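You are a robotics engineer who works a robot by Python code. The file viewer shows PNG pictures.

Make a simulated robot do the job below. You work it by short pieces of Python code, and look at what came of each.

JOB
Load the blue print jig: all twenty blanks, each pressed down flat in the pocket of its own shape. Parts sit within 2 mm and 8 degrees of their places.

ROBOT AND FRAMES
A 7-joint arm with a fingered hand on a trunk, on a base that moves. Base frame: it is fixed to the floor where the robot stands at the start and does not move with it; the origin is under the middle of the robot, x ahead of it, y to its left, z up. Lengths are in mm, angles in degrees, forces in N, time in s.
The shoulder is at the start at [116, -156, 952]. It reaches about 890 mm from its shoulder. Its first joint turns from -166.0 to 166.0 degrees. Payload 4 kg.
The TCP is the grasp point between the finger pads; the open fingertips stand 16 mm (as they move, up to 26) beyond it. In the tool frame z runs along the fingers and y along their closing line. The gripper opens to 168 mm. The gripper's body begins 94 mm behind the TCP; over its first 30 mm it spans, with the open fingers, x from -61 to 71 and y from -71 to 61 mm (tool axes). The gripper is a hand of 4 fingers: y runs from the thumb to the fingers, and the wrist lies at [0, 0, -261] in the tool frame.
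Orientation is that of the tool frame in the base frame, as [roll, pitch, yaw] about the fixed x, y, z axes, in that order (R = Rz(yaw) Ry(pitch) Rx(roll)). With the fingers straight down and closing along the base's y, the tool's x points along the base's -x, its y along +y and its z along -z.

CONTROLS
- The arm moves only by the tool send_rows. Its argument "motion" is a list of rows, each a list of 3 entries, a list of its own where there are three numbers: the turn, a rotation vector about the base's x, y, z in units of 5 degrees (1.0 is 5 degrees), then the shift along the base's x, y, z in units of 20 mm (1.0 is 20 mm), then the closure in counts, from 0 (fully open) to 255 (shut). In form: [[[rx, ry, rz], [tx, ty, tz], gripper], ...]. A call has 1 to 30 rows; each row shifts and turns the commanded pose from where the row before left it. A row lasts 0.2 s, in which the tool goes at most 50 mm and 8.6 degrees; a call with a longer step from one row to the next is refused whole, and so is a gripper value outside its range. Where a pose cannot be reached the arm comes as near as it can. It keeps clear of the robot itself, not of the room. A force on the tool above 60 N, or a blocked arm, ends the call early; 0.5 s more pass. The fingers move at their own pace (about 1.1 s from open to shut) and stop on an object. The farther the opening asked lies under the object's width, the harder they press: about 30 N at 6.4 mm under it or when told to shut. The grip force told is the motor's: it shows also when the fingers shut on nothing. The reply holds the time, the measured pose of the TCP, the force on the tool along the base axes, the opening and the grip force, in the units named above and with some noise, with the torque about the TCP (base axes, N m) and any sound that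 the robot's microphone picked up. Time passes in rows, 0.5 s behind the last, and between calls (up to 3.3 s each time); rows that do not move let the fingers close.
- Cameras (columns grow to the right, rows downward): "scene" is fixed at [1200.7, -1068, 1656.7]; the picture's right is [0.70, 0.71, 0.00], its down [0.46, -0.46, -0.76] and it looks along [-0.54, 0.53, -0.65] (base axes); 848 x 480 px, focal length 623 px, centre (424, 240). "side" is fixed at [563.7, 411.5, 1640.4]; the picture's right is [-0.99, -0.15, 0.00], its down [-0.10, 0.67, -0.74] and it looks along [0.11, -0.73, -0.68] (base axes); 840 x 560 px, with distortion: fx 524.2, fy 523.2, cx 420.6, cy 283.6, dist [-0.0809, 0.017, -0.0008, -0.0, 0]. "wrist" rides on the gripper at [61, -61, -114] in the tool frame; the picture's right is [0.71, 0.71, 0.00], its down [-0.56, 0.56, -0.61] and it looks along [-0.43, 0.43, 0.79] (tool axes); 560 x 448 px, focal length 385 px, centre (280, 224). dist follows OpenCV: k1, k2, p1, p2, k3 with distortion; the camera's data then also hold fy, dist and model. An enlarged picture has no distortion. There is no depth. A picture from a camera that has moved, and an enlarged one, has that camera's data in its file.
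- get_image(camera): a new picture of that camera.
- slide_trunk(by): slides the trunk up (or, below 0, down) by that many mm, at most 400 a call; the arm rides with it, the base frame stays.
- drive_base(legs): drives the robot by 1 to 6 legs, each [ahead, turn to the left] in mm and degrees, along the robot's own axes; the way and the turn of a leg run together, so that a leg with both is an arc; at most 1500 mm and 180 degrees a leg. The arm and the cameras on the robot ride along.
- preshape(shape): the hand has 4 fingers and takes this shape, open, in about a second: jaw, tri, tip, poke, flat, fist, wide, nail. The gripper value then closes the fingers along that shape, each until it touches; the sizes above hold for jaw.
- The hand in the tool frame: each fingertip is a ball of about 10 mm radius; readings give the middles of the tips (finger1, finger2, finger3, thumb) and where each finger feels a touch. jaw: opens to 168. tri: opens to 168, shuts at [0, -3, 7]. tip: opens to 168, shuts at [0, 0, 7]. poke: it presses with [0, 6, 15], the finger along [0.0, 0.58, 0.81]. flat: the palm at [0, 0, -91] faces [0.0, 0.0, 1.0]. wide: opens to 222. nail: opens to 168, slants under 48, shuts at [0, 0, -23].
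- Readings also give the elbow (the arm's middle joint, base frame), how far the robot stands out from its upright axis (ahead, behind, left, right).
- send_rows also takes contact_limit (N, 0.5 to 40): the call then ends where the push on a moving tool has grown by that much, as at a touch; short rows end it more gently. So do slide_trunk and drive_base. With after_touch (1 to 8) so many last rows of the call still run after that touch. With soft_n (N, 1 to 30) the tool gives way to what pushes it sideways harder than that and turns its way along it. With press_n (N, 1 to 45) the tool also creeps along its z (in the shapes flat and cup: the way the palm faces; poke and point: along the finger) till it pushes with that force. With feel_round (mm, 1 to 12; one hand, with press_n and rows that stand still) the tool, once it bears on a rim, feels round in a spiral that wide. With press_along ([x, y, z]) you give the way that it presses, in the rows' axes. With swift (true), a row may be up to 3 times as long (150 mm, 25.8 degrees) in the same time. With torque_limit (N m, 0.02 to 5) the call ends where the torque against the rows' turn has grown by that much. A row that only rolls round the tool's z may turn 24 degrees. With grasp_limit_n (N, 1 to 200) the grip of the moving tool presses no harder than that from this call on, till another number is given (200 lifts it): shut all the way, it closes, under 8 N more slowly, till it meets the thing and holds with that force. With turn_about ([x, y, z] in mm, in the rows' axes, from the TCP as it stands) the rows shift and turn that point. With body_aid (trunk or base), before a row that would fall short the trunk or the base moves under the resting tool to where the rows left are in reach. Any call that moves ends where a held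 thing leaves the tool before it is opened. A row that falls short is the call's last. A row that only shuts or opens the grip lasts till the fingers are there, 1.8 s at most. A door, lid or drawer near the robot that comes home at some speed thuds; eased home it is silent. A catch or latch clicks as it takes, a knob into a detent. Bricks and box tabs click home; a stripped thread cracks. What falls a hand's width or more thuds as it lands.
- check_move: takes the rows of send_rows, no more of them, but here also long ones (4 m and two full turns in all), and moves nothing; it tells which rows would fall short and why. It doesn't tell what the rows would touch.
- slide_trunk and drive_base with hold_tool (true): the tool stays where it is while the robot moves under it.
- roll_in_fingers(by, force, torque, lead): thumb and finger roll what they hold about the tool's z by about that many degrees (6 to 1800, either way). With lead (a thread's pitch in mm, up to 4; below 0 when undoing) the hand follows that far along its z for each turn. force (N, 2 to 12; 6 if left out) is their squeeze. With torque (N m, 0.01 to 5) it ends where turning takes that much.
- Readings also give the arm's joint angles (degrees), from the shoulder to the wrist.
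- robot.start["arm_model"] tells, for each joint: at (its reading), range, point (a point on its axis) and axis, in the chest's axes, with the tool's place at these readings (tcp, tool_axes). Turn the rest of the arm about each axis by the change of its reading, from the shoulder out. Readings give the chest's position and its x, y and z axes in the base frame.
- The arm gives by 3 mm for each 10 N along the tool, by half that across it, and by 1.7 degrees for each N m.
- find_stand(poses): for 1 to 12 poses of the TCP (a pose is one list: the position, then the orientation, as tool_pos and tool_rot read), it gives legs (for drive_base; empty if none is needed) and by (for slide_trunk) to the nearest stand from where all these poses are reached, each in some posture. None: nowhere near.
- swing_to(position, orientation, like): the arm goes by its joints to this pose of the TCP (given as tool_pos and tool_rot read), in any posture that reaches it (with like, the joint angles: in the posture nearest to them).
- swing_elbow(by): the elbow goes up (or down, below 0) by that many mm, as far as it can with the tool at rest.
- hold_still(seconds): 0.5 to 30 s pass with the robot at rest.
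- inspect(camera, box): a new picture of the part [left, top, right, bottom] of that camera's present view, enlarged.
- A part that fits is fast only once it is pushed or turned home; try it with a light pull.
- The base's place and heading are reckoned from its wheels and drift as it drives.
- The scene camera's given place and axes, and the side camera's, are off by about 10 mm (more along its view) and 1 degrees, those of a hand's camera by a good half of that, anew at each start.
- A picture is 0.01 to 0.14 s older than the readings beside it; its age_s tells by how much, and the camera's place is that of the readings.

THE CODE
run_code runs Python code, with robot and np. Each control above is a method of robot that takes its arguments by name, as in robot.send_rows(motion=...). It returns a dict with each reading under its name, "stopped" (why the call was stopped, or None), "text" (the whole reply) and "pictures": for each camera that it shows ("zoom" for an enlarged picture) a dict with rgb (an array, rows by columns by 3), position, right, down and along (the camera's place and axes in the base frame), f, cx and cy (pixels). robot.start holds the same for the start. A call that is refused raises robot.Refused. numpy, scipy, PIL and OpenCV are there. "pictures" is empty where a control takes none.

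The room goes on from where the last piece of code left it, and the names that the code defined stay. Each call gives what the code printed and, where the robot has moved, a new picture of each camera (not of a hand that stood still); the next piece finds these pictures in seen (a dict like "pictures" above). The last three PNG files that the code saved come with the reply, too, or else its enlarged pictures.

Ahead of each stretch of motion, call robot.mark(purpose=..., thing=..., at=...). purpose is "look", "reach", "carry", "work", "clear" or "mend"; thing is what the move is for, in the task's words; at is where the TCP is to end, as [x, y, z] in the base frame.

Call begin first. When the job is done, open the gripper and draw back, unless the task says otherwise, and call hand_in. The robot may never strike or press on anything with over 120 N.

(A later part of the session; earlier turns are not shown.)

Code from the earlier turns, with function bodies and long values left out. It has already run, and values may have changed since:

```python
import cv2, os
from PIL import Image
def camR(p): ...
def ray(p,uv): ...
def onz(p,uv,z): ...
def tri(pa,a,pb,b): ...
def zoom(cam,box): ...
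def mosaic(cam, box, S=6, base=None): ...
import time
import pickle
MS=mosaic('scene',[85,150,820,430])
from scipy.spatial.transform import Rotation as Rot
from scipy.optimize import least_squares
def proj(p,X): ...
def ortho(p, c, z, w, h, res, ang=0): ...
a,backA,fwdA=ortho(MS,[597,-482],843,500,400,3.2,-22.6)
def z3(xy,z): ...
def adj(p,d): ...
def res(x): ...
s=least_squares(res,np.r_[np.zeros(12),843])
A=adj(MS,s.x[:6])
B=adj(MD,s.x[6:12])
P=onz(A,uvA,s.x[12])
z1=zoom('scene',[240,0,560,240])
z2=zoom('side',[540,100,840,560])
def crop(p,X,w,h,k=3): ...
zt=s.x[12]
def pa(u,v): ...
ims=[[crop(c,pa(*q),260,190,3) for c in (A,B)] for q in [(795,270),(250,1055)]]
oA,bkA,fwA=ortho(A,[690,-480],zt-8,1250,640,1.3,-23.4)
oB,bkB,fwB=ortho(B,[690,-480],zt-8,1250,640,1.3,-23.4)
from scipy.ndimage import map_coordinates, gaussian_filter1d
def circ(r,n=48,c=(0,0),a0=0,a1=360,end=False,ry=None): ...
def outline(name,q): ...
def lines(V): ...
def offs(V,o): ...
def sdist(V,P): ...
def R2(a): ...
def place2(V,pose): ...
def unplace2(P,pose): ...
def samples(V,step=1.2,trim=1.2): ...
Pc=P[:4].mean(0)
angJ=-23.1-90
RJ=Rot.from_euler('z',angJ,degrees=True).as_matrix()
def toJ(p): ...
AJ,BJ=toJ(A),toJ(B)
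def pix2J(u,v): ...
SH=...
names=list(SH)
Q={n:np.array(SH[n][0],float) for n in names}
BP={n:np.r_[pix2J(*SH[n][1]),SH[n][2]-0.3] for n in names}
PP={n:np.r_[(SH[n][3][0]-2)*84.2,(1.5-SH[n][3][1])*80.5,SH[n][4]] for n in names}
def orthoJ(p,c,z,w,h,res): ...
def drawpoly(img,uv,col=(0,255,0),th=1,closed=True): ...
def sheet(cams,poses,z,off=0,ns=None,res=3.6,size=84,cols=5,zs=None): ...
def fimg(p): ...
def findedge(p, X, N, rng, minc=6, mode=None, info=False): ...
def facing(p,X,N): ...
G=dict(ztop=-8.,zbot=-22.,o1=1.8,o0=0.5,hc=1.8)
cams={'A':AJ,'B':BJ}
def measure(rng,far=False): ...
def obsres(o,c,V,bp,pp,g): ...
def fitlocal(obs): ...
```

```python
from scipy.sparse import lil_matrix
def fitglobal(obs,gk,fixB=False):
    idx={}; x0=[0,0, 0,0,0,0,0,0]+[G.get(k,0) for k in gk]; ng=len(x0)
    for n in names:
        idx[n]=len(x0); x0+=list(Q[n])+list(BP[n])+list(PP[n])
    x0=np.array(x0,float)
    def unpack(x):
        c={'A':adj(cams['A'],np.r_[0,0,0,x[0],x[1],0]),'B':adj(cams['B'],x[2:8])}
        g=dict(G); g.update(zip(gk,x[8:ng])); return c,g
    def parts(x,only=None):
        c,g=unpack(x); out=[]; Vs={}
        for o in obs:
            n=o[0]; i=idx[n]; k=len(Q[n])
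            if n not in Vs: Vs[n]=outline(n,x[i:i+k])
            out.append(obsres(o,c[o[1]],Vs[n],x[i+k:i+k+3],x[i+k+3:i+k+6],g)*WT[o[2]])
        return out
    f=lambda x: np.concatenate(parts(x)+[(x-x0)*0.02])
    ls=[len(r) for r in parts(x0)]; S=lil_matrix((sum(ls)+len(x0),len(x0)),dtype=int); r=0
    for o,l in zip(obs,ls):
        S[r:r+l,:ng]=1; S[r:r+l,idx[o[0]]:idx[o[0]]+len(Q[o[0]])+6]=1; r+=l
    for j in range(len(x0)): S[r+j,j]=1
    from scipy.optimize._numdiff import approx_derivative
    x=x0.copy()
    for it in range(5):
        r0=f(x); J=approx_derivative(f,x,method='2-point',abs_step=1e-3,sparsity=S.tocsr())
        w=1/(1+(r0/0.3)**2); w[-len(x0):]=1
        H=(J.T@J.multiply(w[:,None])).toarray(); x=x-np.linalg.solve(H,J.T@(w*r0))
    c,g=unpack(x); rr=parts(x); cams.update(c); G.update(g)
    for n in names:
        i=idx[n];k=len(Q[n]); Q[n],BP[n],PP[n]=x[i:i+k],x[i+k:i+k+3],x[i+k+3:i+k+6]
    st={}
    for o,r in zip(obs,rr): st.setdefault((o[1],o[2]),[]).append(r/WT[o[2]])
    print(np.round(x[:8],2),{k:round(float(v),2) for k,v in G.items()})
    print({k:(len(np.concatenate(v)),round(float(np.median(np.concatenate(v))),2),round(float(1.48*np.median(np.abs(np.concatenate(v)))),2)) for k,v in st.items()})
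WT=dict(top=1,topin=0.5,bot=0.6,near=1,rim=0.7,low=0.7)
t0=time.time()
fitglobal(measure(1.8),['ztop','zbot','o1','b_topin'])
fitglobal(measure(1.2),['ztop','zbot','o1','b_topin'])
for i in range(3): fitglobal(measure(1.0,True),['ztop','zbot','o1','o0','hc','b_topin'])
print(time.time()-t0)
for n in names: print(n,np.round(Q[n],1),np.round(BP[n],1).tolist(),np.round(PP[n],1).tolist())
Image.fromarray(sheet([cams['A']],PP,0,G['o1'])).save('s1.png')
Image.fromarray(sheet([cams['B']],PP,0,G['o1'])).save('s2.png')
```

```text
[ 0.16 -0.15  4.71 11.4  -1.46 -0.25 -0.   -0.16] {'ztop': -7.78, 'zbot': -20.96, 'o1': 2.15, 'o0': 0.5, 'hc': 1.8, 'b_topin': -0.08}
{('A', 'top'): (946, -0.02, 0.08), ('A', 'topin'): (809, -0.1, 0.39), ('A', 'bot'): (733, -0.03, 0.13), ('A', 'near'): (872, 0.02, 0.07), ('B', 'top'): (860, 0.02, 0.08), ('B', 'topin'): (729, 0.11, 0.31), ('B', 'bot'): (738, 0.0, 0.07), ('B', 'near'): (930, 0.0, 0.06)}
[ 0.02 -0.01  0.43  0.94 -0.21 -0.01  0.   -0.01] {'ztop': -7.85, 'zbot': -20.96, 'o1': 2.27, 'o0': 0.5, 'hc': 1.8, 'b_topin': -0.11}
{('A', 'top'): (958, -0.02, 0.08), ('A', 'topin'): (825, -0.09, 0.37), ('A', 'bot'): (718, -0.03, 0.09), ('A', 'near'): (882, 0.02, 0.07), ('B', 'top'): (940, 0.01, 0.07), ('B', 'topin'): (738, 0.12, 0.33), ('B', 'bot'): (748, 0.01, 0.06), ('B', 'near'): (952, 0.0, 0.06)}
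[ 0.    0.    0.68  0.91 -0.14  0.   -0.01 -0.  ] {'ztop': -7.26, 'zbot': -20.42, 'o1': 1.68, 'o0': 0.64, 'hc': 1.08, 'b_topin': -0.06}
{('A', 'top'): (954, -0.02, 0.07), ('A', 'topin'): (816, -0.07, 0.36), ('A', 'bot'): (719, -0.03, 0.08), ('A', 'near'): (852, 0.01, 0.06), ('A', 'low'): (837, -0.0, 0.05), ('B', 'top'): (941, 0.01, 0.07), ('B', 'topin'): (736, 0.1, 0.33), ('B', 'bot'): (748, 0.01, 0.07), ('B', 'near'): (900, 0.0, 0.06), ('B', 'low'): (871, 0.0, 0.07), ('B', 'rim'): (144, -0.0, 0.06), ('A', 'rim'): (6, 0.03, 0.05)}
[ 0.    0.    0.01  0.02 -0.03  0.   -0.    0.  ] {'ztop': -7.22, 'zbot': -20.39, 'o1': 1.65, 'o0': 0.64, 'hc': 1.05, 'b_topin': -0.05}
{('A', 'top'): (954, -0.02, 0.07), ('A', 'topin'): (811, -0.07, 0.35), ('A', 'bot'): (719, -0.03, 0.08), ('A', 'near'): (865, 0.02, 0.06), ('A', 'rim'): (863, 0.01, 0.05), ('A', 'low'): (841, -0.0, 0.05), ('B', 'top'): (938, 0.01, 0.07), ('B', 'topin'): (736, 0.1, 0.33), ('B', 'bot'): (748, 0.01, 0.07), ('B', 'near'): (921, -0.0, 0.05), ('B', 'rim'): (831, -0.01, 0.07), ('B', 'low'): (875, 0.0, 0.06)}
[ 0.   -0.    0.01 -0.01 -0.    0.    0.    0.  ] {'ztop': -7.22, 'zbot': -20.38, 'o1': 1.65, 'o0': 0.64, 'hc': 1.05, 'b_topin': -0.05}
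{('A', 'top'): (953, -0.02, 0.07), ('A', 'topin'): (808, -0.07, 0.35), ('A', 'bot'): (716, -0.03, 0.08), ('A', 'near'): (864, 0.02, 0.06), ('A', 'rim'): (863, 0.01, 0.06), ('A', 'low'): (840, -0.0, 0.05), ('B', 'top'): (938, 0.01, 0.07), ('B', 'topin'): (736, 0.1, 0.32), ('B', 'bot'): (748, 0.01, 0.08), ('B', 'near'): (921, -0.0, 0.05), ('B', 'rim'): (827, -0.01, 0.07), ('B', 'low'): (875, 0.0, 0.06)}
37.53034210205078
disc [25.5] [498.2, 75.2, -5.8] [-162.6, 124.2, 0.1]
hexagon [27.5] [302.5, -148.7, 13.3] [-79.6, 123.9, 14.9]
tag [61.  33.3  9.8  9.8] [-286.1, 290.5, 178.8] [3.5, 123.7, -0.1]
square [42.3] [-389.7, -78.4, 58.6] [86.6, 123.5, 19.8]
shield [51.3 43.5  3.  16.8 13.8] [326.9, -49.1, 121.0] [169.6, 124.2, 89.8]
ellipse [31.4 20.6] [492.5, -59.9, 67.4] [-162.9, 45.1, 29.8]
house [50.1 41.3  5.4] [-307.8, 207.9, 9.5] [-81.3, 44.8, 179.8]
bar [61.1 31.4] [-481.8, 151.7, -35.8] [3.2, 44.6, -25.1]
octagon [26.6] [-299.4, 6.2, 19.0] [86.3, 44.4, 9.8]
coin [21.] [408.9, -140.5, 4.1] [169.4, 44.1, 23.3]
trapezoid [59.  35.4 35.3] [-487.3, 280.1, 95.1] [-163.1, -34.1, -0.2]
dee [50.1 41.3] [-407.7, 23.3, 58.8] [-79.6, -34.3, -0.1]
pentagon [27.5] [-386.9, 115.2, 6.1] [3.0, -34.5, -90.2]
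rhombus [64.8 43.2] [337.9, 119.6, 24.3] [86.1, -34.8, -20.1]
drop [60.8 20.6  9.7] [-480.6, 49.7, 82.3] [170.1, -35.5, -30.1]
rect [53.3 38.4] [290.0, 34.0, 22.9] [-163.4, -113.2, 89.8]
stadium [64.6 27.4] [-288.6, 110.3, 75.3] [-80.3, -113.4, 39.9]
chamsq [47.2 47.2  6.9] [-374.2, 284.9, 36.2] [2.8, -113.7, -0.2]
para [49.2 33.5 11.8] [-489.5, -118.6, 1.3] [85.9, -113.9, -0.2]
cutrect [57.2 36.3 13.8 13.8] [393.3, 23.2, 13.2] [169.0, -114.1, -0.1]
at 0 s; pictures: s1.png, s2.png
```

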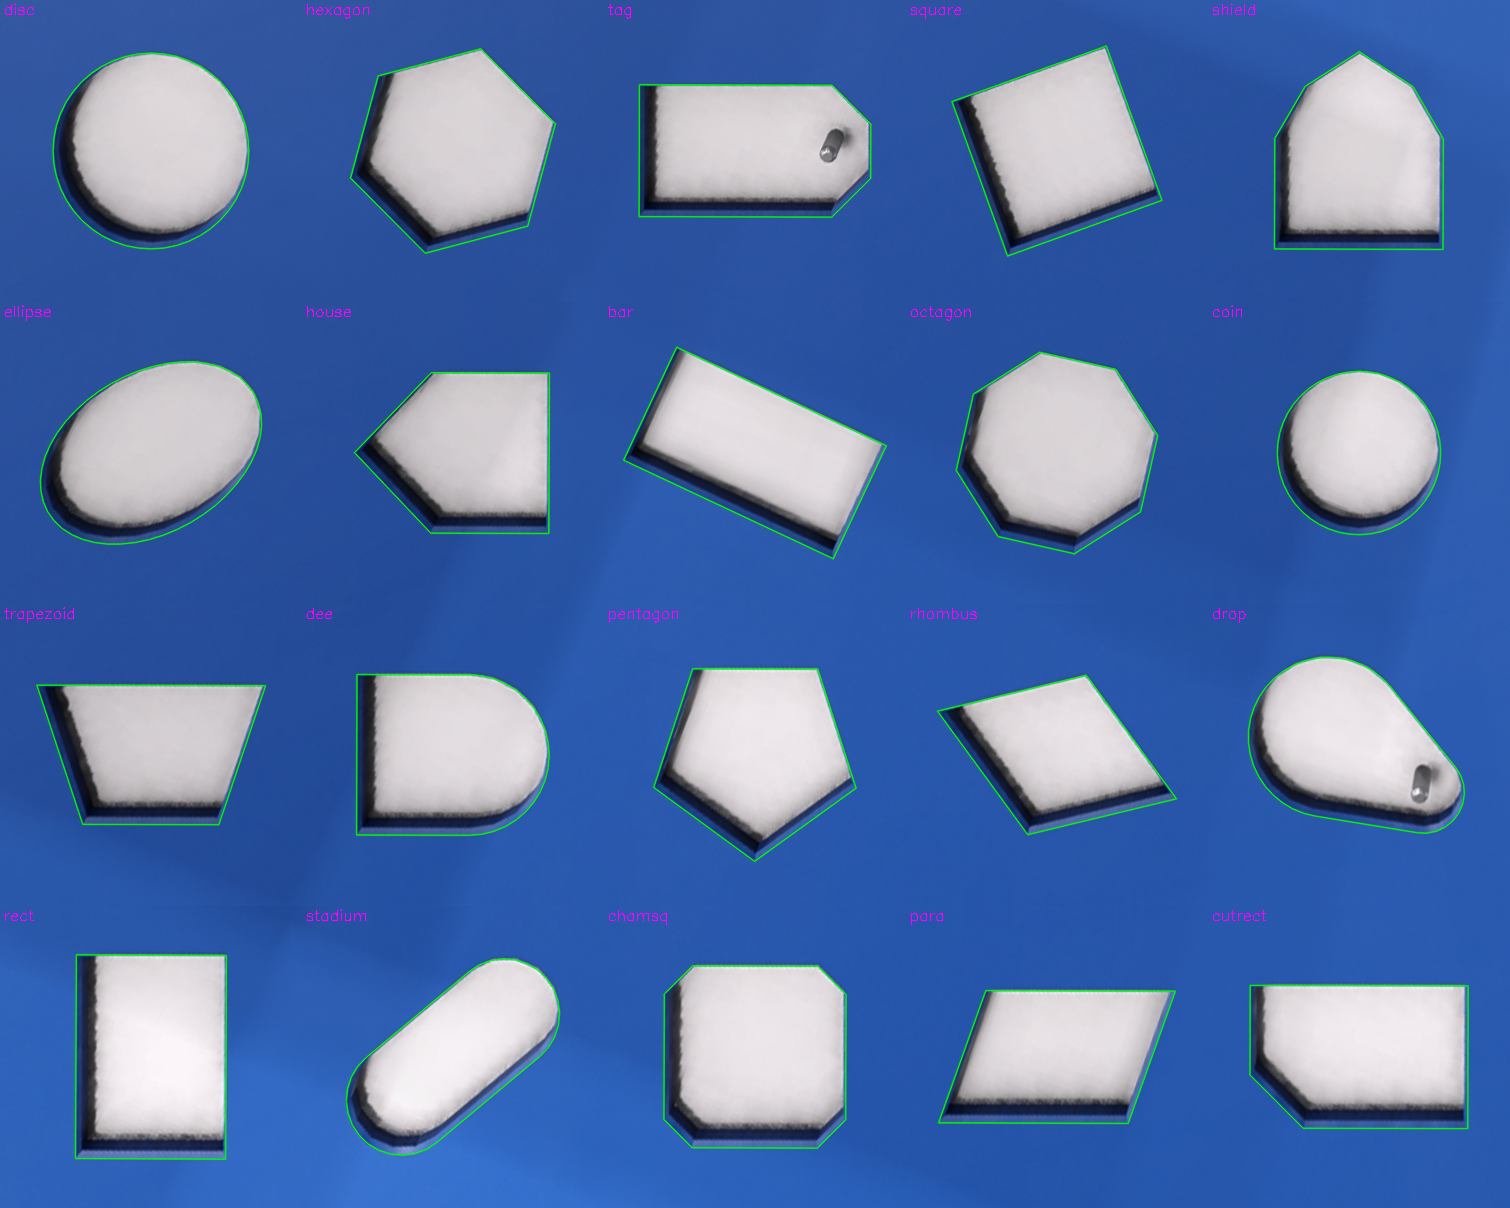

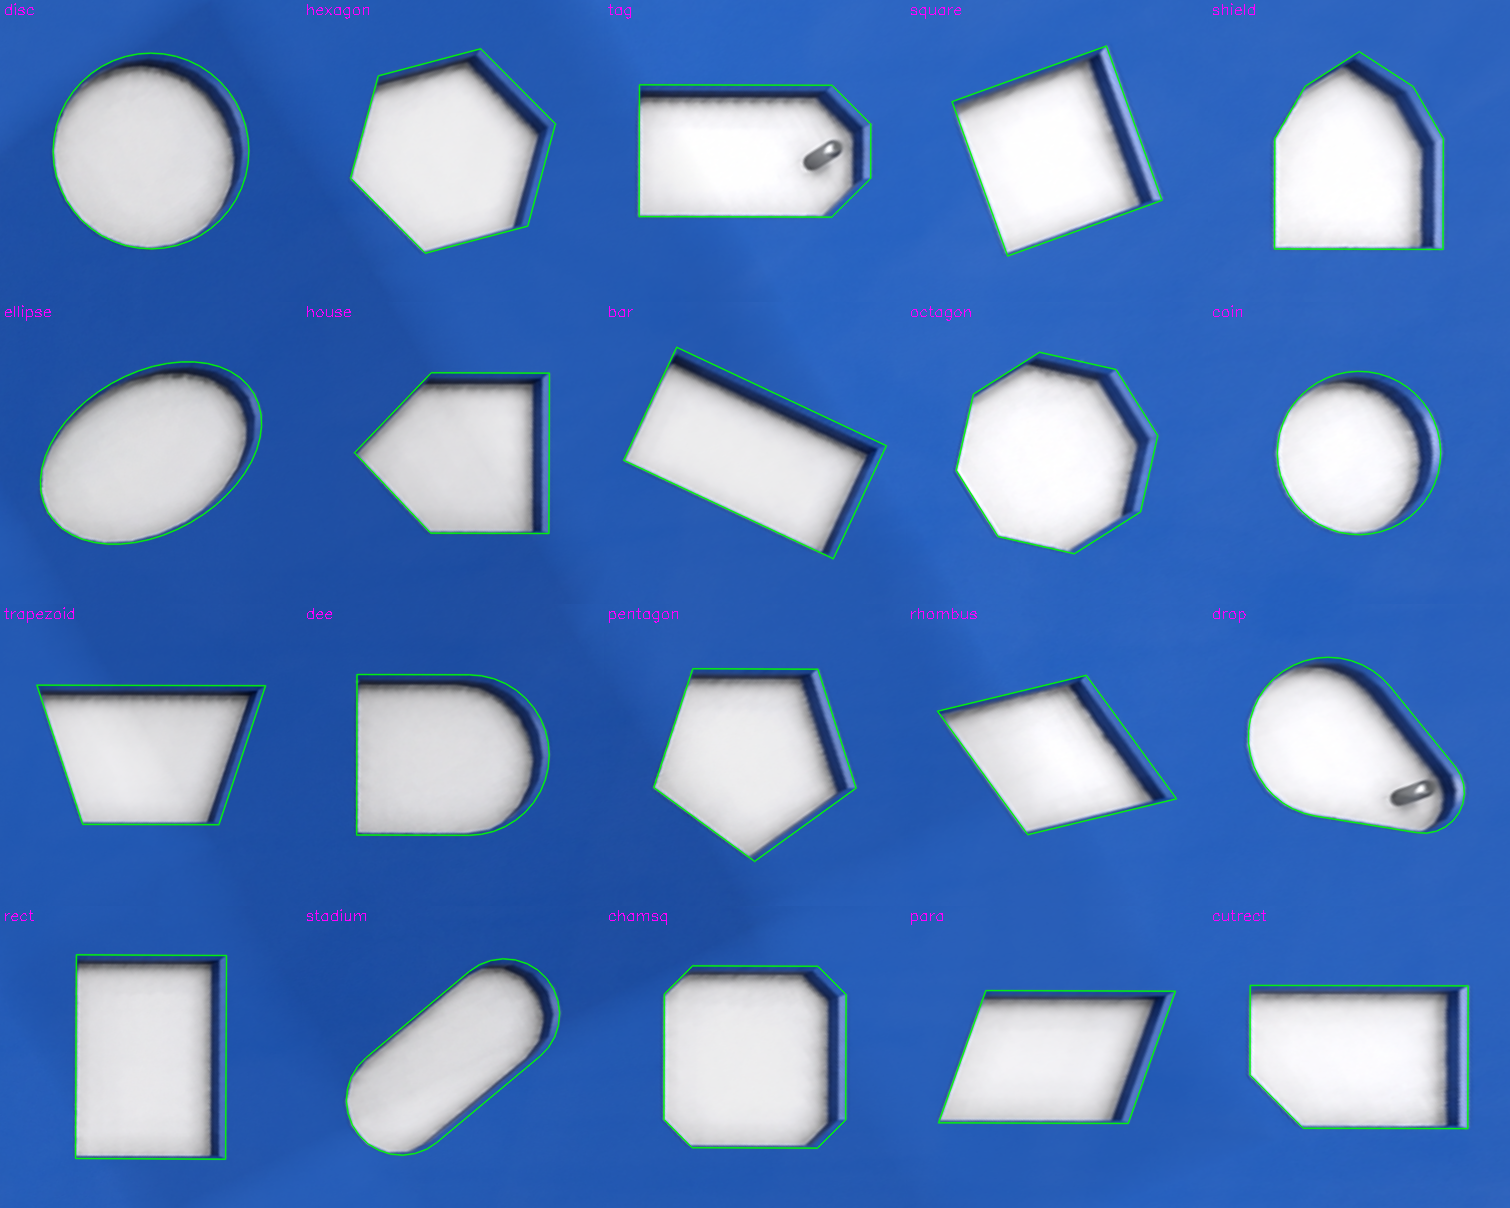

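```python
pickle.dump(dict(Q=Q,BP=BP,PP=PP,G=G,cams={k:{kk:vv for kk,vv in v.items() if kk not in('rgb','_f')} for k,v in cams.items()}),open('w/model0.pkl','wb'))
h1=zoom('side',[580,235,740,345]); h2=zoom('scene',[305,15,446,100]); h3=zoom('side',[620,130,760,260])
print([ (h['f'],h['cx'],h['cy']) for h in (h1,h2,h3)])
```

```text
[(2603.2, -797.0, 248.1), (3520.2, 697.9, 1270.6), (2174.1, -730.6, 663.0)]
at 0 s; pictures: 067_zoom.png, 068_zoom.png, 069_zoom.png
```

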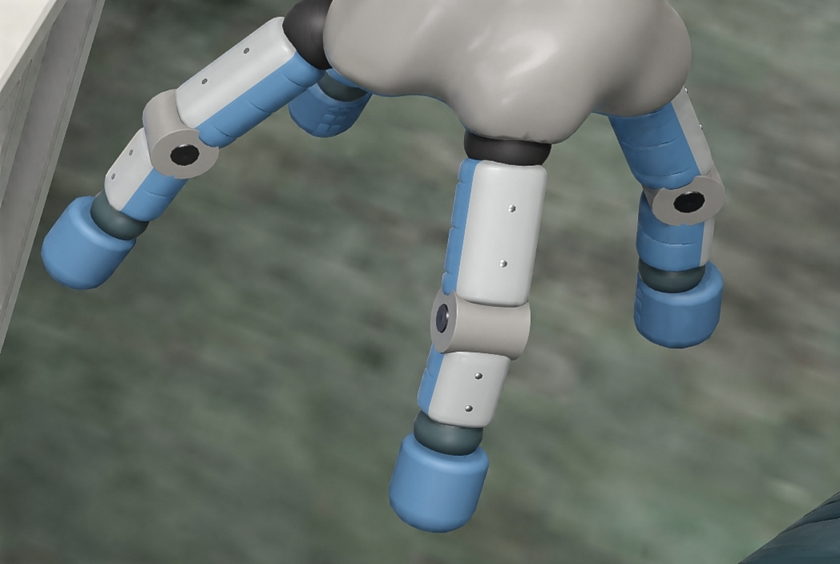

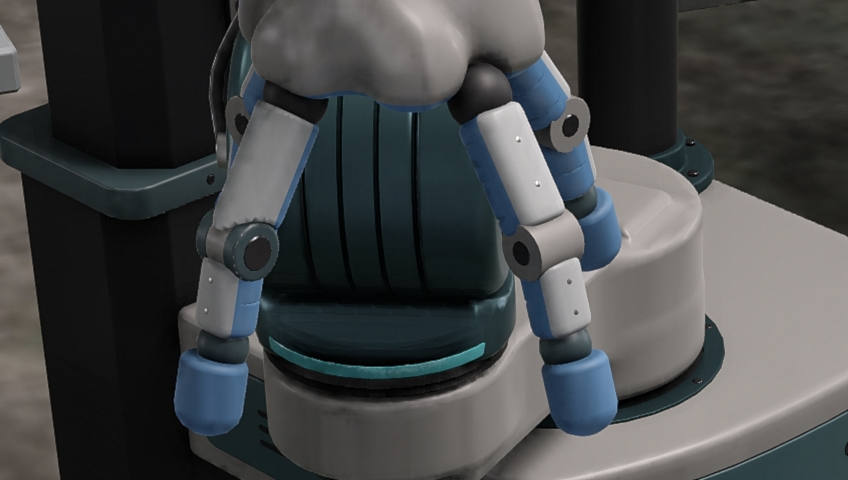

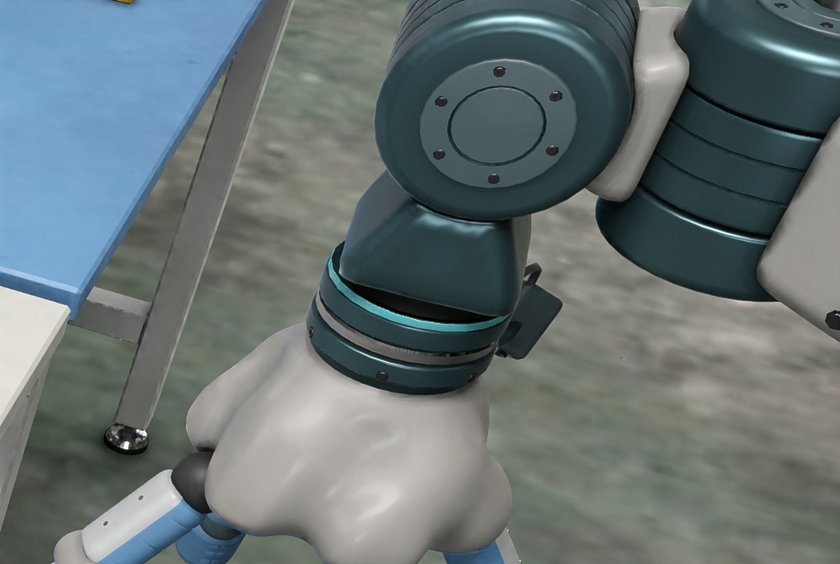

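```python
# camera (J frame) for any fixed-camera picture
def fixJ(p,which):
    c=cams['A' if which=='scene' else 'B']; q={k:v for k,v in p.items() if k!='_f'}
    for k in('position','right','down','along'): q[k]=c[k]
    return q
def J2B(X): return np.asarray(X)@RJ.T+Pc
def B2J(X): return (np.asarray(X)-Pc)@RJ
H1,H2,H3=fixJ(h1,'side'),fixJ(h2,'scene'),fixJ(h3,'side')
for a,b,nm in [((581,400),(86,250),'+x tip (363.6,-275,1051)'),((210,400),(330,105),'thumb (270,-368,1050)'),((590,235),(437,492),'+y (270,-182,1050)')]:
    X,e=tri(H2,a,H1,b); print(nm,np.round(J2B(X),1),np.round(e,1))
Z1,Z2=fixJ(z1,'scene'),fixJ(z2,'side')
for z in(840,855,870):
    print(z,[np.round(J2B(onz(Z1,[uv],z-Pc[2])[0]),0).tolist() for uv in [(412,203),(563,130),(495,180),(290,145)]])
for z in(760,780,800): print(z,[np.round(J2B(onz(Z1,[uv],z-Pc[2])[0]),0).tolist() for uv in [(414,253),(563,175)]])
for z in(840,855,870): print('side',z,[np.round(J2B(onz(Z2,[uv],z-Pc[2])[0]),0).tolist() for uv in [(662,420),(640,490),(645,560)]])
for z in(200,250,300): print('base',z,[np.round(J2B(onz(Z2,[uv],z-Pc[2])[0]),0).tolist() for uv in [(497,510),(480,560),(640,525)]])
# bench corners
print([np.round(onz(cams['A'],[np.array(uv)*3],-20.4)[0],0).tolist() for uv in [(16,278),(1050,21),(1452,385)]])
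print([np.round(onz(cams['B'],[np.array(uv)*3],-20.4)[0],0).tolist() for uv in [(2,512),(977,125),(620,21)]])
print('feet',[np.round(onz(cams['B'],[np.array(uv)*3],-Pc[2]+10)[0],0).tolist() for uv in [(837,503),(875,440),(264,818)]], np.round(onz(cams['A'],[np.array((903,48))*3],-Pc[2]+10)[0],0))
print('robot in J',B2J([0,0,0]))
g=robot.get_image(camera='side')
z3_=zoom('side',[330,260,840,560])
```

```text
+x tip (363.6,-275,1051) [ 369.7 -274.7 1059.1] [-0.4  0.4 -0.5]
thumb (270,-368,1050) [ 275.3 -367.1 1058. ] [ 0. -0.  0.]
+y (270,-182,1050) [ 276.4 -179.7 1059.1] [-0.2  0.1 -0.2]
840 [[110.0, -64.0, 840.0], [109.0, 239.0, 840.0], [144.0, 60.0, 840.0], [-134.0, -72.0, 840.0]]
855 [[130.0, -82.0, 855.0], [129.0, 215.0, 855.0], [163.0, 39.0, 855.0], [-109.0, -90.0, 855.0]]
870 [[150.0, -100.0, 870.0], [149.0, 191.0, 870.0], [183.0, 19.0, 870.0], [-84.0, -108.0, 870.0]]
760 [[106.0, -59.0, 760.0], [102.0, 254.0, 760.0]]
780 [[130.0, -81.0, 780.0], [126.0, 224.0, 780.0]]
800 [[155.0, -103.0, 800.0], [151.0, 195.0, 800.0]]
side 840 [[136.0, -124.0, 840.0], [193.0, -13.0, 840.0], [208.0, 76.0, 840.0]]
side 855 [[144.0, -114.0, 855.0], [200.0, -5.0, 855.0], [215.0, 82.0, 855.0]]
side 870 [[152.0, -104.0, 870.0], [207.0, 3.0, 870.0], [222.0, 88.0, 870.0]]
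base 200 [[233.0, -244.0, 200.0], [278.0, -129.0, 200.0], [-90.0, -257.0, 200.0]]
base 250 [[245.0, -221.0, 250.0], [288.0, -110.0, 250.0], [-67.0, -234.0, 250.0]]
base 300 [[256.0, -199.0, 300.0], [299.0, -92.0, 300.0], [-44.0, -211.0, 300.0]]
[[567.0, -200.0, -20.0], [-562.0, -196.0, -20.0], [-559.0, 392.0, -20.0]]
[[-564.0, 388.0, -20.0], [568.0, -202.0, -20.0], [569.0, 377.0, -20.0]]
feet [[495.0, -164.0, -838.0], [682.0, -171.0, -838.0], [-493.0, 354.0, -838.0]] [-1050. -1183.  -838.]
robot in J [-195.15746212 -754.71555431 -848.49119323]
at 0 s; pictures: 071_zoom.png
```

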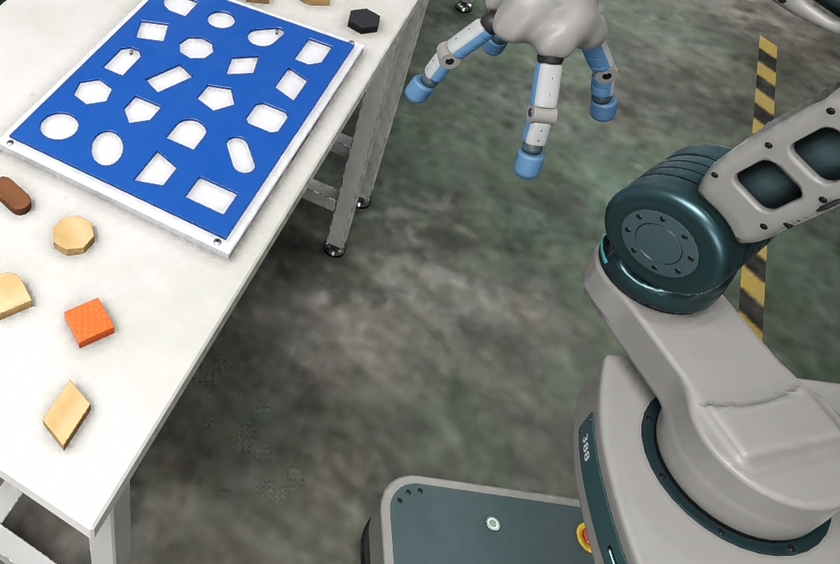

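```python
cur=np.array(robot.start['tool_pos'])
def chk(p,yaw=0):
    d=(np.array(p)-cur)/20
    return robot.check_move(motion=[[[0,0,yaw/5],d.tolist(),0]])
for r_ in(660,690,705,720,735):
    for z in(850,):
        c=chk([60+r_*np.cos(-0.3),r_*np.sin(-0.3),z]); print(r_,z,c['text'])
print(c.keys())
for r_ in(220,260,300): print(r_,chk([60+r_,0,900])['text'])
poses=[list(J2B(np.r_[BP[n][:2],0]))+[180,0,180] for n in names if BP[n][0]<0]
print(robot.find_stand(poses=poses)['text'])
```

```text
660 850 every row is in reach
fingertips at the last pose, as now bent (base frame): [[597.0, -194.0, 843.0], [690.0, -101.0, 843.0], [783.0, -194.0, 843.0], [690.0, -287.0, 843.0]]
690 850 every row is in reach
fingertips at the last pose, as now bent (base frame): [[626.0, -203.0, 843.0], [719.0, -110.0, 843.0], [812.0, -203.0, 843.0], [719.0, -296.0, 843.0]]
705 850 every row is in reach
fingertips at the last pose, as now bent (base frame): [[640.0, -208.0, 843.0], [733.0, -115.0, 843.0], [826.0, -208.0, 843.0], [733.0, -301.0, 843.0]]
720 850 would fall short: row 1 (row 1: the arm can't take that pose from this posture; short by 8.0 mm and 0.0 degrees; the last pose is in reach with the trunk moved by 50.0 mm; with body_aid the robot looks for a place from which the rows are in reach)
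fingertips at the last pose, as now bent (base frame): [[654.0, -212.0, 843.0], [747.0, -119.0, 843.0], [840.0, -212.0, 843.0], [747.0, -305.0, 843.0]]
735 850 would fall short: row 1 (row 1: the arm can't take that pose from this posture; short by 27.0 mm and 0.0 degrees; no clear posture reaches the last pose from here; it does with the base 100.0 mm ahead and 0.0 to the left; it does with the tool turned by [0.0, -15.0, 0.0] degrees about the base axes; with body_aid the robot looks for a place from which the rows are in reach)
fingertips at the last pose, as now bent (base frame): [[669.0, -217.0, 843.0], [762.0, -124.0, 843.0], [855.0, -217.0, 843.0], [762.0, -310.0, 843.0]]
dict_keys(['stopped', 'text', 'would fall short', 'fingertips at the last pose, as now bent (base frame)', 'pictures'])
220 would fall short: row 1 (row 1: the arm would meet the robot's body; short by 248.0 mm and 0.0 degrees; another posture of the arm reaches the last pose; with body_aid the robot looks for a place from which the rows are in reach)
fingertips at the last pose, as now bent (base frame): [[186.0, 1.0, 893.0], [279.0, 94.0, 893.0], [372.0, 1.0, 893.0], [279.0, -92.0, 893.0]]
260 would fall short: row 1 (row 1: the arm would meet the robot's body; short by 241.0 mm and 0.0 degrees; another posture of the arm reaches the last pose; with body_aid the robot looks for a place from which the rows are in reach)
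fingertips at the last pose, as now bent (base frame): [[226.0, 1.0, 893.0], [319.0, 94.0, 893.0], [412.0, 1.0, 893.0], [319.0, -92.0, 893.0]]
300 would fall short: row 1 (row 1: the arm would meet the robot's body; short by 233.0 mm and 0.0 degrees; another posture of the arm reaches the last pose; with body_aid the robot looks for a place from which the rows are in reach)
fingertips at the last pose, as now bent (base frame): [[266.0, 1.0, 893.0], [359.0, 94.0, 893.0], [452.0, 1.0, 893.0], [359.0, -92.0, 893.0]]
legs: [[0.0, -21.8], [403.9, 0.0], [0.0, 81.8]]
by: 0.0
at 0 s; pictures: scene, wrist, side
```

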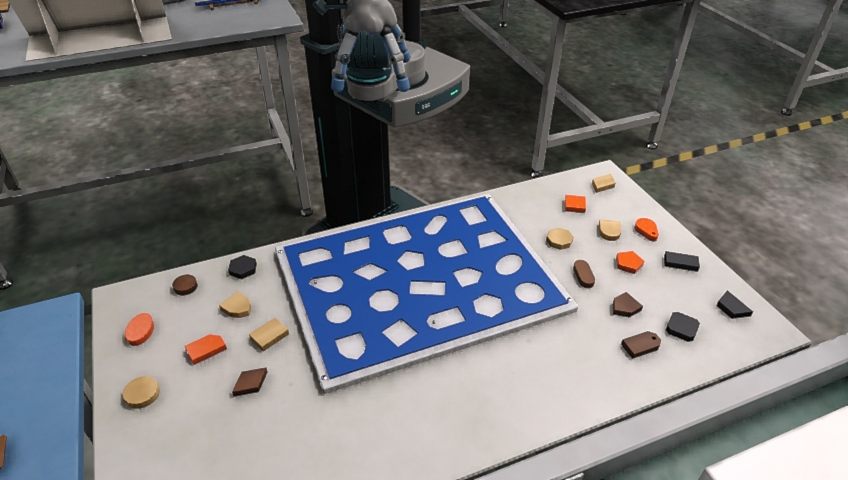

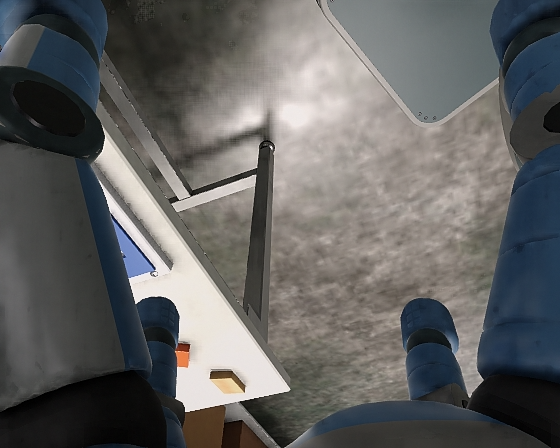

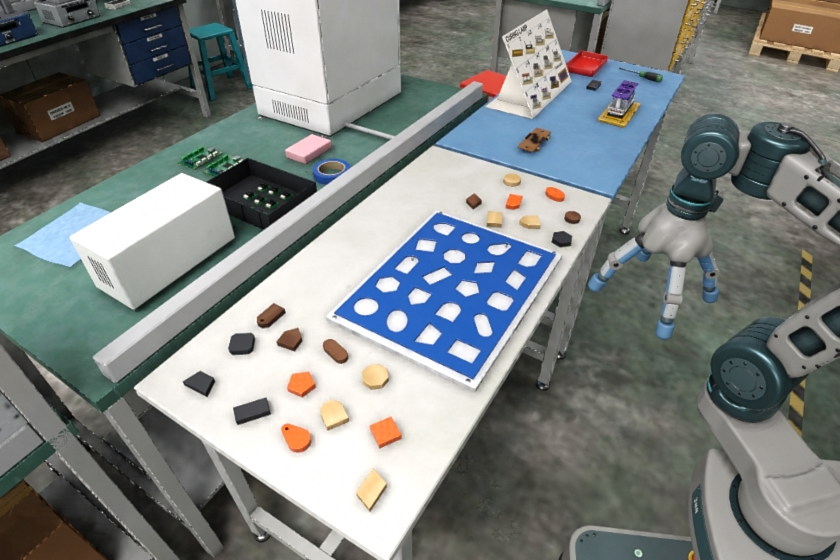

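```python
w0=robot.get_image(camera='wrist')['pictures']['wrist']
wz=zoom('wrist',[300,0,520,176]); sz=fixJ(zoom('side',[540,500,700,560]),'side'); lz=fixJ(zoom('side',[330,440,480,560]),'side')
```

```text
at 0 s; pictures: 083_zoom.png, 084_zoom.png, 085_zoom.png
```

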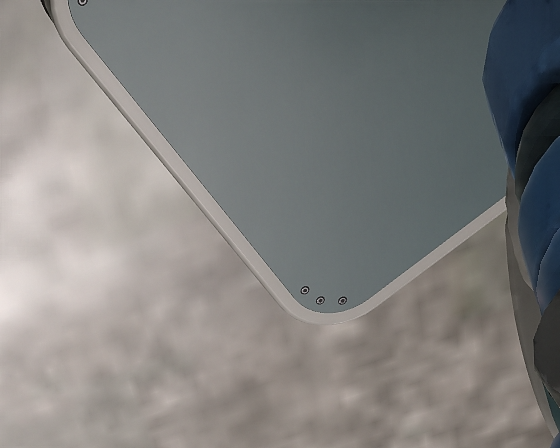

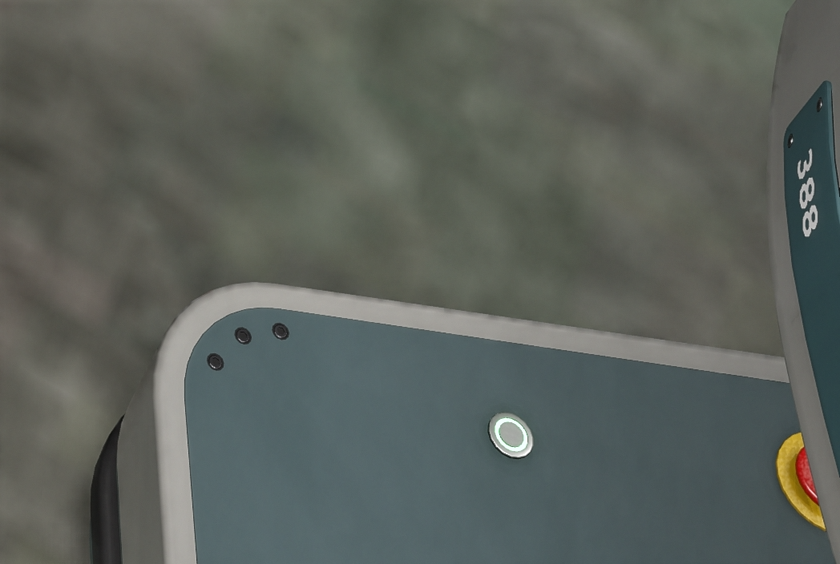

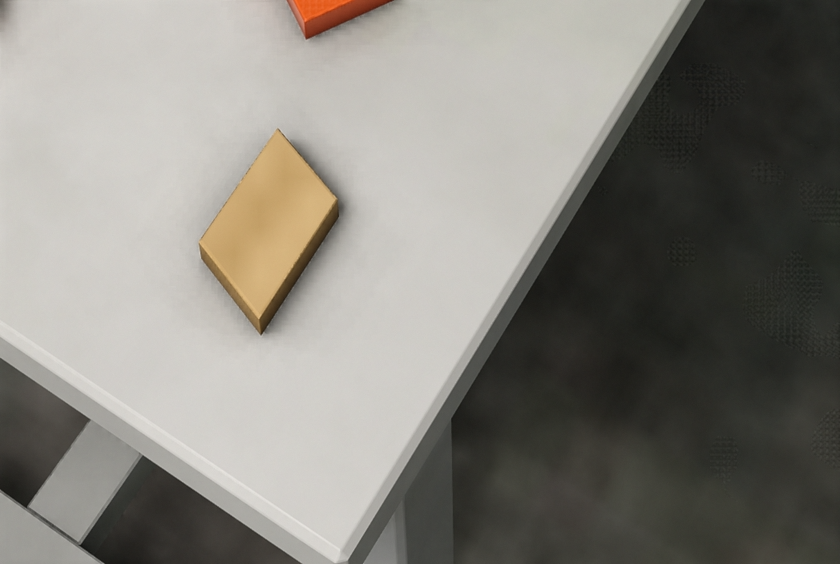

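```python
Pc=Pc-np.array([5.5,1.0,7.5])   # from the fingertips seen by both cameras
def camB(p):
    q=dict(p); q['position']=J2B(p['position']); q['right'],q['down'],q['along']=camR(p)@RJ.T; return q
szB=camB(sz)
for a,b in[((305,290),(215,362)),((320,300),(242,335)),((343,300),(280,331))]: print(np.round(tri(wz,a,szB,b),0).tolist())
zb=tri(wz,(320,300),szB,(242,335))[0][2]
print('edge',np.round(onz(szB,[(155,400),(165,560),(300,287),(780,356)],zb),0).tolist(), 'bumper',[np.round(onz(szB,[(90,520)],z),0).tolist() for z in(60,100,140)])
print('wrist edge',np.round(onz(wz,[(62,45),(290,310),(365,312),(505,210)],zb),0).tolist())
print('left foot',np.round(B2J(onz(w0,[(266,146)],10)[0]),0))
for y in(-150,-165,-180):
    d=ray(lz,[(453,480),(405,540)]); o=lz['position']; print(y,np.round(o+d*((y-o[1])/d[:,1])[:,None],0).tolist())
# chest heights
print('chest',np.round(tri(camB(Z1),(466,214),szB,(803,158)),0).tolist())
```

```text
[[263.0, -31.0, 596.0], [-86.0, 24.0, 12.0]]
[[259.0, -32.0, 620.0], [-84.0, 23.0, 12.0]]
[[249.0, -31.0, 634.0], [-83.0, 22.0, 13.0]]
edge [[337.0, -13.0, 620.0], [337.0, 42.0, 620.0], [279.0, -63.0, 620.0], [103.0, -62.0, 620.0]] bumper [[[251.0, -169.0, 60.0]], [[259.0, -155.0, 100.0]], [[267.0, -141.0, 140.0]]]
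wrist edge [[236.0, -226.0, 620.0], [233.0, -25.0, 620.0], [202.0, 8.0, 620.0], [116.0, 10.0, 620.0]]
left foot [-494. -169. -831.]
-150 [[-421.0, -150.0, -348.0], [-461.0, -150.0, -325.0]]
-165 [[-444.0, -165.0, -275.0], [-482.0, -165.0, -253.0]]
-180 [[-467.0, -180.0, -202.0], [-503.0, -180.0, -182.0]]
chest [[175.0, -32.0, 830.0], [-3.0, -1.0, 2.0]]
at 0 s; pictures: none, as the robot has not moved
```

```python
for z in(150,200,250,300,350):
    print(z,np.round(onz(wz,[(320,300)],z)[0],0),np.round(onz(szB,[(242,335)],z)[0],0),'| front',np.round(onz(wz,[(62,45),(290,310),(505,210)],z)[:,:2],0).tolist(),np.round(onz(szB,[(160,480),(780,356)],z)[:,:2],0).tolist())
print('chest front',[np.round(onz(szB,[(772,130),(790,10)],z),0).tolist() for z in(860,880,900)])
print('chest',[np.round(onz(camB(Z1),[(412,203),(563,130),(414,253),(563,175)],z),0).tolist() for z in(800,815,830,870,885,900)])
```

```text
150 [223. 252. 150.] [ 181. -244.  150.] | front [[259.0, -134.0], [252.0, 239.0], [36.0, 302.0]] [[231.0, -162.0], [-112.0, -276.0]]
200 [222. 224. 200.] [ 194. -223.  200.] | front [[256.0, -144.0], [250.0, 211.0], [45.0, 271.0]] [[242.0, -143.0], [-89.0, -253.0]]
250 [222. 195. 250.] [ 207. -201.  250.] | front [[254.0, -154.0], [248.0, 183.0], [53.0, 240.0]] [[254.0, -124.0], [-66.0, -230.0]]
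300 [221. 166. 300.] [ 220. -180.  300.] | front [[252.0, -164.0], [246.0, 155.0], [62.0, 209.0]] [[265.0, -106.0], [-43.0, -208.0]]
350 [220. 138. 350.] [ 233. -158.  350.] | front [[249.0, -173.0], [244.0, 127.0], [70.0, 178.0]] [[276.0, -87.0], [-20.0, -185.0]]
chest front [[[199.0, -23.0, 860.0], [184.0, -64.0, 860.0]], [[208.0, -12.0, 880.0], [193.0, -52.0, 880.0]], [[218.0, -1.0, 900.0], [203.0, -40.0, 900.0]]]
chest [[[61.0, -25.0, 800.0], [60.0, 290.0, 800.0], [158.0, -113.0, 800.0], [154.0, 183.0, 800.0]], [[81.0, -43.0, 815.0], [80.0, 266.0, 815.0], [177.0, -130.0, 815.0], [173.0, 161.0, 815.0]], [[101.0, -62.0, 830.0], [100.0, 242.0, 830.0], [195.0, -147.0, 830.0], [191.0, 139.0, 830.0]], [[155.0, -110.0, 870.0], [154.0, 178.0, 870.0], [244.0, -191.0, 870.0], [240.0, 80.0, 870.0]], [[175.0, -129.0, 885.0], [174.0, 154.0, 885.0], [262.0, -208.0, 885.0], [259.0, 58.0, 885.0]], [[195.0, -147.0, 900.0], [194.0, 130.0, 900.0], [281.0, -225.0, 900.0], [277.0, 36.0, 900.0]]]
at 0 s; pictures: none, as the robot has not moved
```

```python
LOG=[]
def keep(r,tag=''):
    global last
    last=r; LOG.append((tag,{k:v for k,v in r.items() if k not in('pictures',)})); return r
robot.mark(purpose='reach',thing='blanks left of the jig',at=[270,-275,1122])
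r=keep(robot.slide_trunk(by=65),'trunk')
r=keep(robot.preshape(shape='tip'),'shape'); print(r['text'])
```

```text
time_s: 2.2
tool_pos: [270.6, -275.6, 1120.8]
tool_rot: [179.9, 0.0, -180.0]
force: [-0.1, -0.6, 0.4]
wrist_torque: [-0.03, 0.02, 0.0]
grip_width: 167.8
grasp_force: 0.0
shape: tip
fingertips: [[121.7, 0.1, -11.3], [0.0, 92.8, 7.1], [-121.8, -0.3, -10.0], [-0.1, -93.2, 7.3]]
joint angles: [70.3, -22.3, -26.9, 116.8, -28.0, 90.1, -110.0]
elbow: [56.7, -90.3, 1344.8]
trunk travel left (down, up): [-581.0, 9.0]
robot x, y, heading: [-0.9, -3.0, 0.1]
stands out: [406.0, 255.0, 267.0, 380.0]
chest position: [-0.5, 0.6, 1095.1]
chest axes: [[1.0, 0.0, 0.0], [0.0, 1.0, 0.0], [0.0, 0.0, 1.0]]
at 2 s; pictures: scene, wrist, side
```

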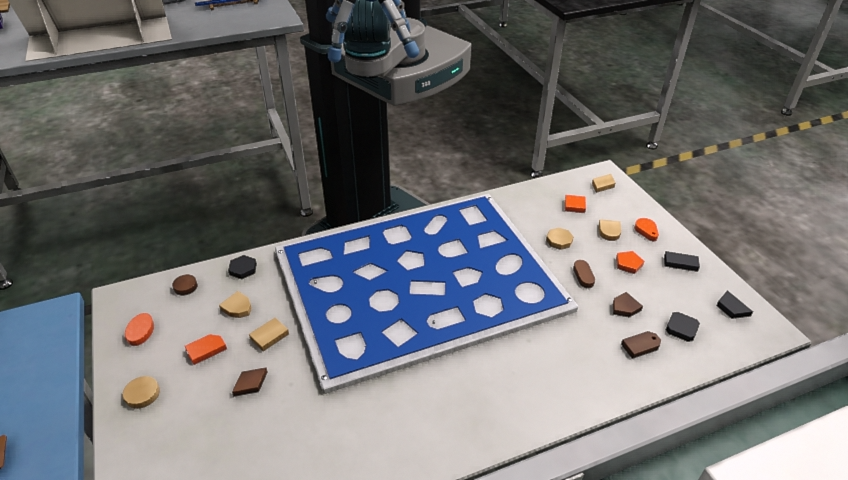

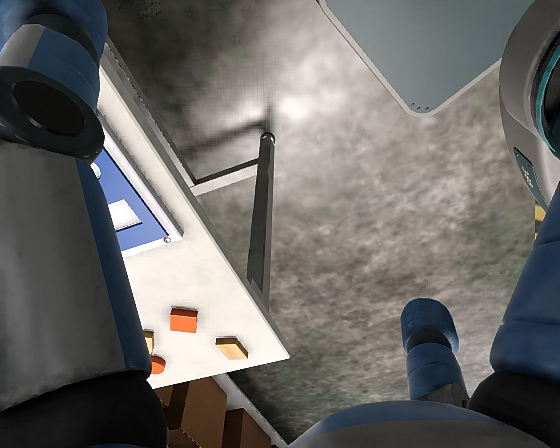

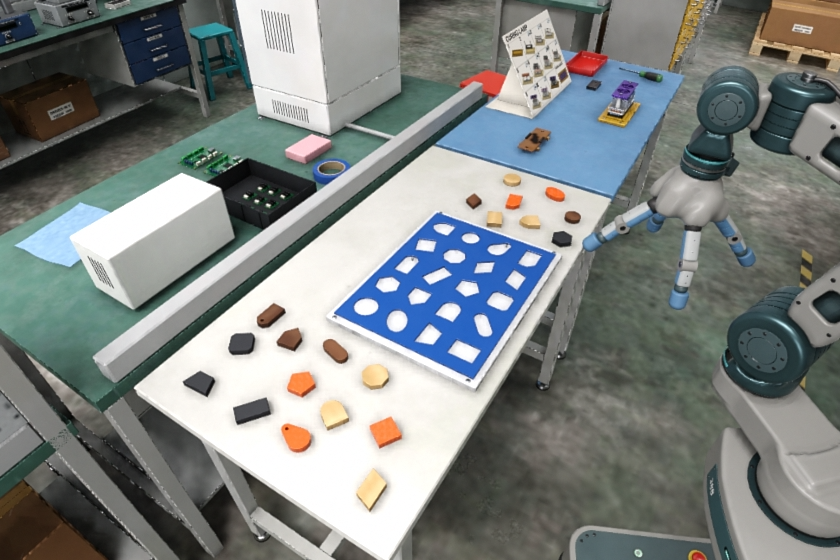

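```python
def Rtool(r): return Rot.from_euler('xyz',r['tool_rot'],degrees=True)
def psi_of(R): y=R.as_matrix()[:,1]; return np.degrees(np.arctan2(y[1],y[0]))
def wrap(a,p=360): return (a+p/2)%p-p/2
def standpt(xy,axis,head):  # J point as seen by a robot at the start pose
    return (np.array(xy)-axis)@R2(head)+[60,0]
cur=np.array(last['tool_pos']); psi0=psi_of(Rtool(last))
def chkpath(pts,g=190):
    rows=[];p=cur.copy();a=psi0
    for q,b in pts:
        rows.append([[0,0,(b-a)/5],((np.array(q)-p)/20).tolist(),g]); p=np.array(q,float);a=b
    c=robot.check_move(motion=rows); return c
ax1=np.array([-285,-378.]);h1_=113
for nm,xy in[('square b',BP['square']),('para b',BP['para']),('stadium p',PP['stadium']),('trap p',PP['trapezoid']),('trap b',BP['trapezoid']),('para p',PP['para'])]:
    q=standpt(xy[:2],ax1,h1_); out=[]
    for psi in(-120,-75,-30,15,60,105,150):
        c=chkpath([((500,-100,950),min(max(psi,-90),100)),(np.r_[q,920],psi),(np.r_[q,846],psi)])
        out.append((psi,'ok' if 'every' in c['text'] else c['text'][18:75]))
    print(nm,np.round(q),out)
```

```text
square b [377. -21.] [(-120, "row 1 (row 1: the arm would meet the robot's body; short "), (-75, "row 1 (row 1: the arm would meet the robot's body; short "), (-30, 'ok'), (15, 'ok'), (60, 'ok'), (105, 'ok'), (150, 'ok')]
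para b [379.  87.] [(-120, "row 1 (row 1: the arm would meet the robot's body; short "), (-75, "row 1 (row 1: the arm would meet the robot's body; short "), (-30, 'ok'), (15, 'ok'), (60, 'ok'), (105, 'ok'), (150, 'ok')]
stadium p [ 224. -292.] [(-120, "row 1 (row 1: the arm would meet the robot's body; short "), (-75, "row 1 (row 1: the arm would meet the robot's body; short "), (-30, 'ok'), (15, 'ok'), (60, 'ok'), (105, 'ok'), (150, 'row 2, 3 (row 2: joint 7 at its end (1 is at the shoulder')]
trap p [ 329. -247.] [(-120, "row 1 (row 1: the arm would meet the robot's body; short "), (-75, "row 1 (row 1: the arm would meet the robot's body; short "), (-30, 'ok'), (15, 'ok'), (60, 'ok'), (105, 'ok'), (150, 'ok')]
trap b [745. -71.] [(-120, "row 1 (row 1: the arm would meet the robot's body; short "), (-75, "row 1 (row 1: the arm would meet the robot's body; short "), (-30, 'ok'), (15, 'ok'), (60, 'ok'), (105, 'ok'), (150, 'ok')]
para p [ 158. -445.] [(-120, "row 1 (row 1: the arm would meet the robot's body; short "), (-75, "row 1 (row 1: the arm would meet the robot's body; short "), (-30, 'ok'), (15, 'ok'), (60, 'ok'), (105, 'ok'), (150, 'row 2, 3 (row 2: joint 7 at its end (1 is at the shoulder')]
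at 2 s; pictures: scene, wrist, side
```

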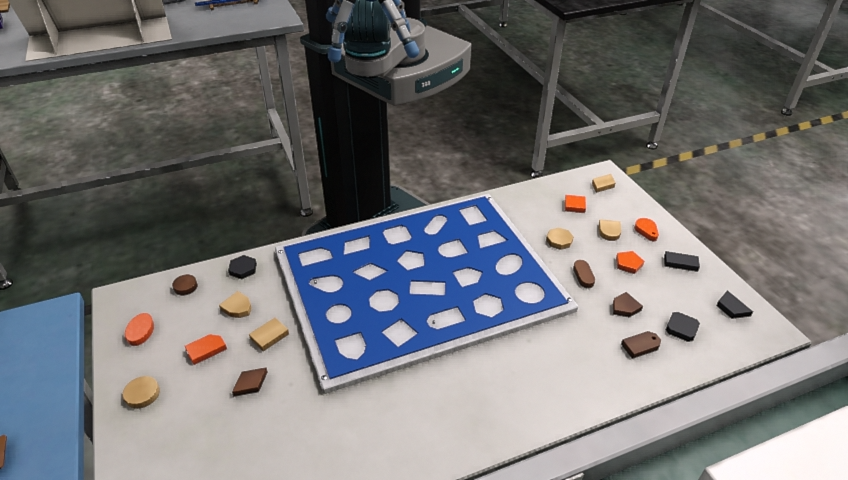

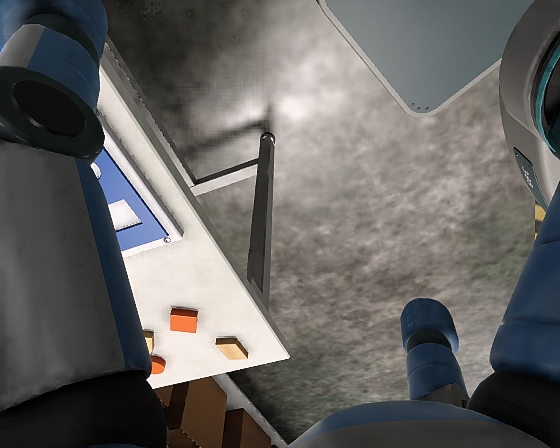

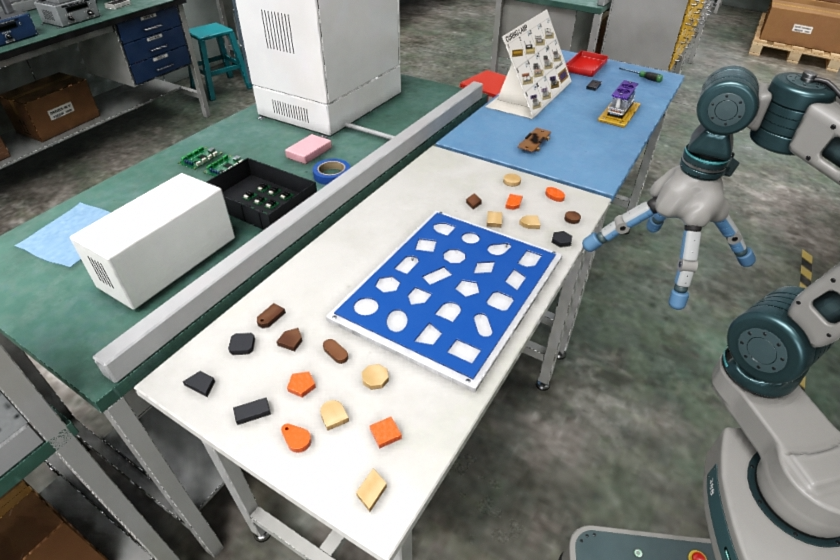

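```python
def simlegs(p,legs):
    x,y,h=p
    for d,t in legs:
        ch=d*np.sinc(np.radians(t)/2/np.pi); a=np.radians(h+t/2); x+=ch*np.cos(a); y+=ch*np.sin(a); h+=t
    return np.array([x,y,h])
rb=last['robot x, y, heading']; p0=np.r_[B2J([rb[0],rb[1],0])[:2],rb[2]-angJ]
goal=np.r_[ax1-60*np.array([np.cos(np.radians(113)),np.sin(np.radians(113))]),113]
sol=least_squares(lambda x: simlegs(p0,[(x[0],x[1]),(x[0],x[2])])-goal,[160,-20,20]).x
print(p0,goal,sol)
robot.mark(purpose='reach',thing='blanks left of the jig',at=[590,-340,1121])
r=keep(robot.drive_base(legs=[[float(sol[0]),float(sol[1])],[float(sol[0]),float(sol[2])]]),'drive1'); print(r['text'])
```

```text
[-195.12256987 -749.69970119  113.2       ] [-261.55613229 -433.23029121  113.        ] [162.72623039 -22.58911091  22.38911091]
time_s: 5.3
tool_pos: [594.5, -331.8, 1121.6]
tool_rot: [-180.0, 0.0, -179.1]
force: [-0.1, -0.6, -0.3]
wrist_torque: [0.03, 0.01, 0.01]
grip_width: 167.8
grasp_force: 0.0
shape: tip
fingertips: [[124.5, 0.2, -13.4], [0.0, 92.8, 7.1], [-123.3, -0.4, -13.7], [-0.1, -93.2, 7.3]]
joint angles: [71.0, -23.5, -26.7, 116.7, -28.7, 90.0, -108.8]
elbow: [377.7, -158.7, 1346.5]
trunk travel left (down, up): [-580.0, 10.0]
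robot x, y, heading: [318.3, -63.3, 0.9]
stands out: [408.0, 261.0, 267.0, 379.0]
chest position: [320.3, -62.0, 1096.2]
chest axes: [[0.9999, 0.0162, -0.0003], [-0.0162, 0.9999, 0.0], [0.0003, 0.0, 1.0]]
at 5 s; pictures: scene, wrist, side
```

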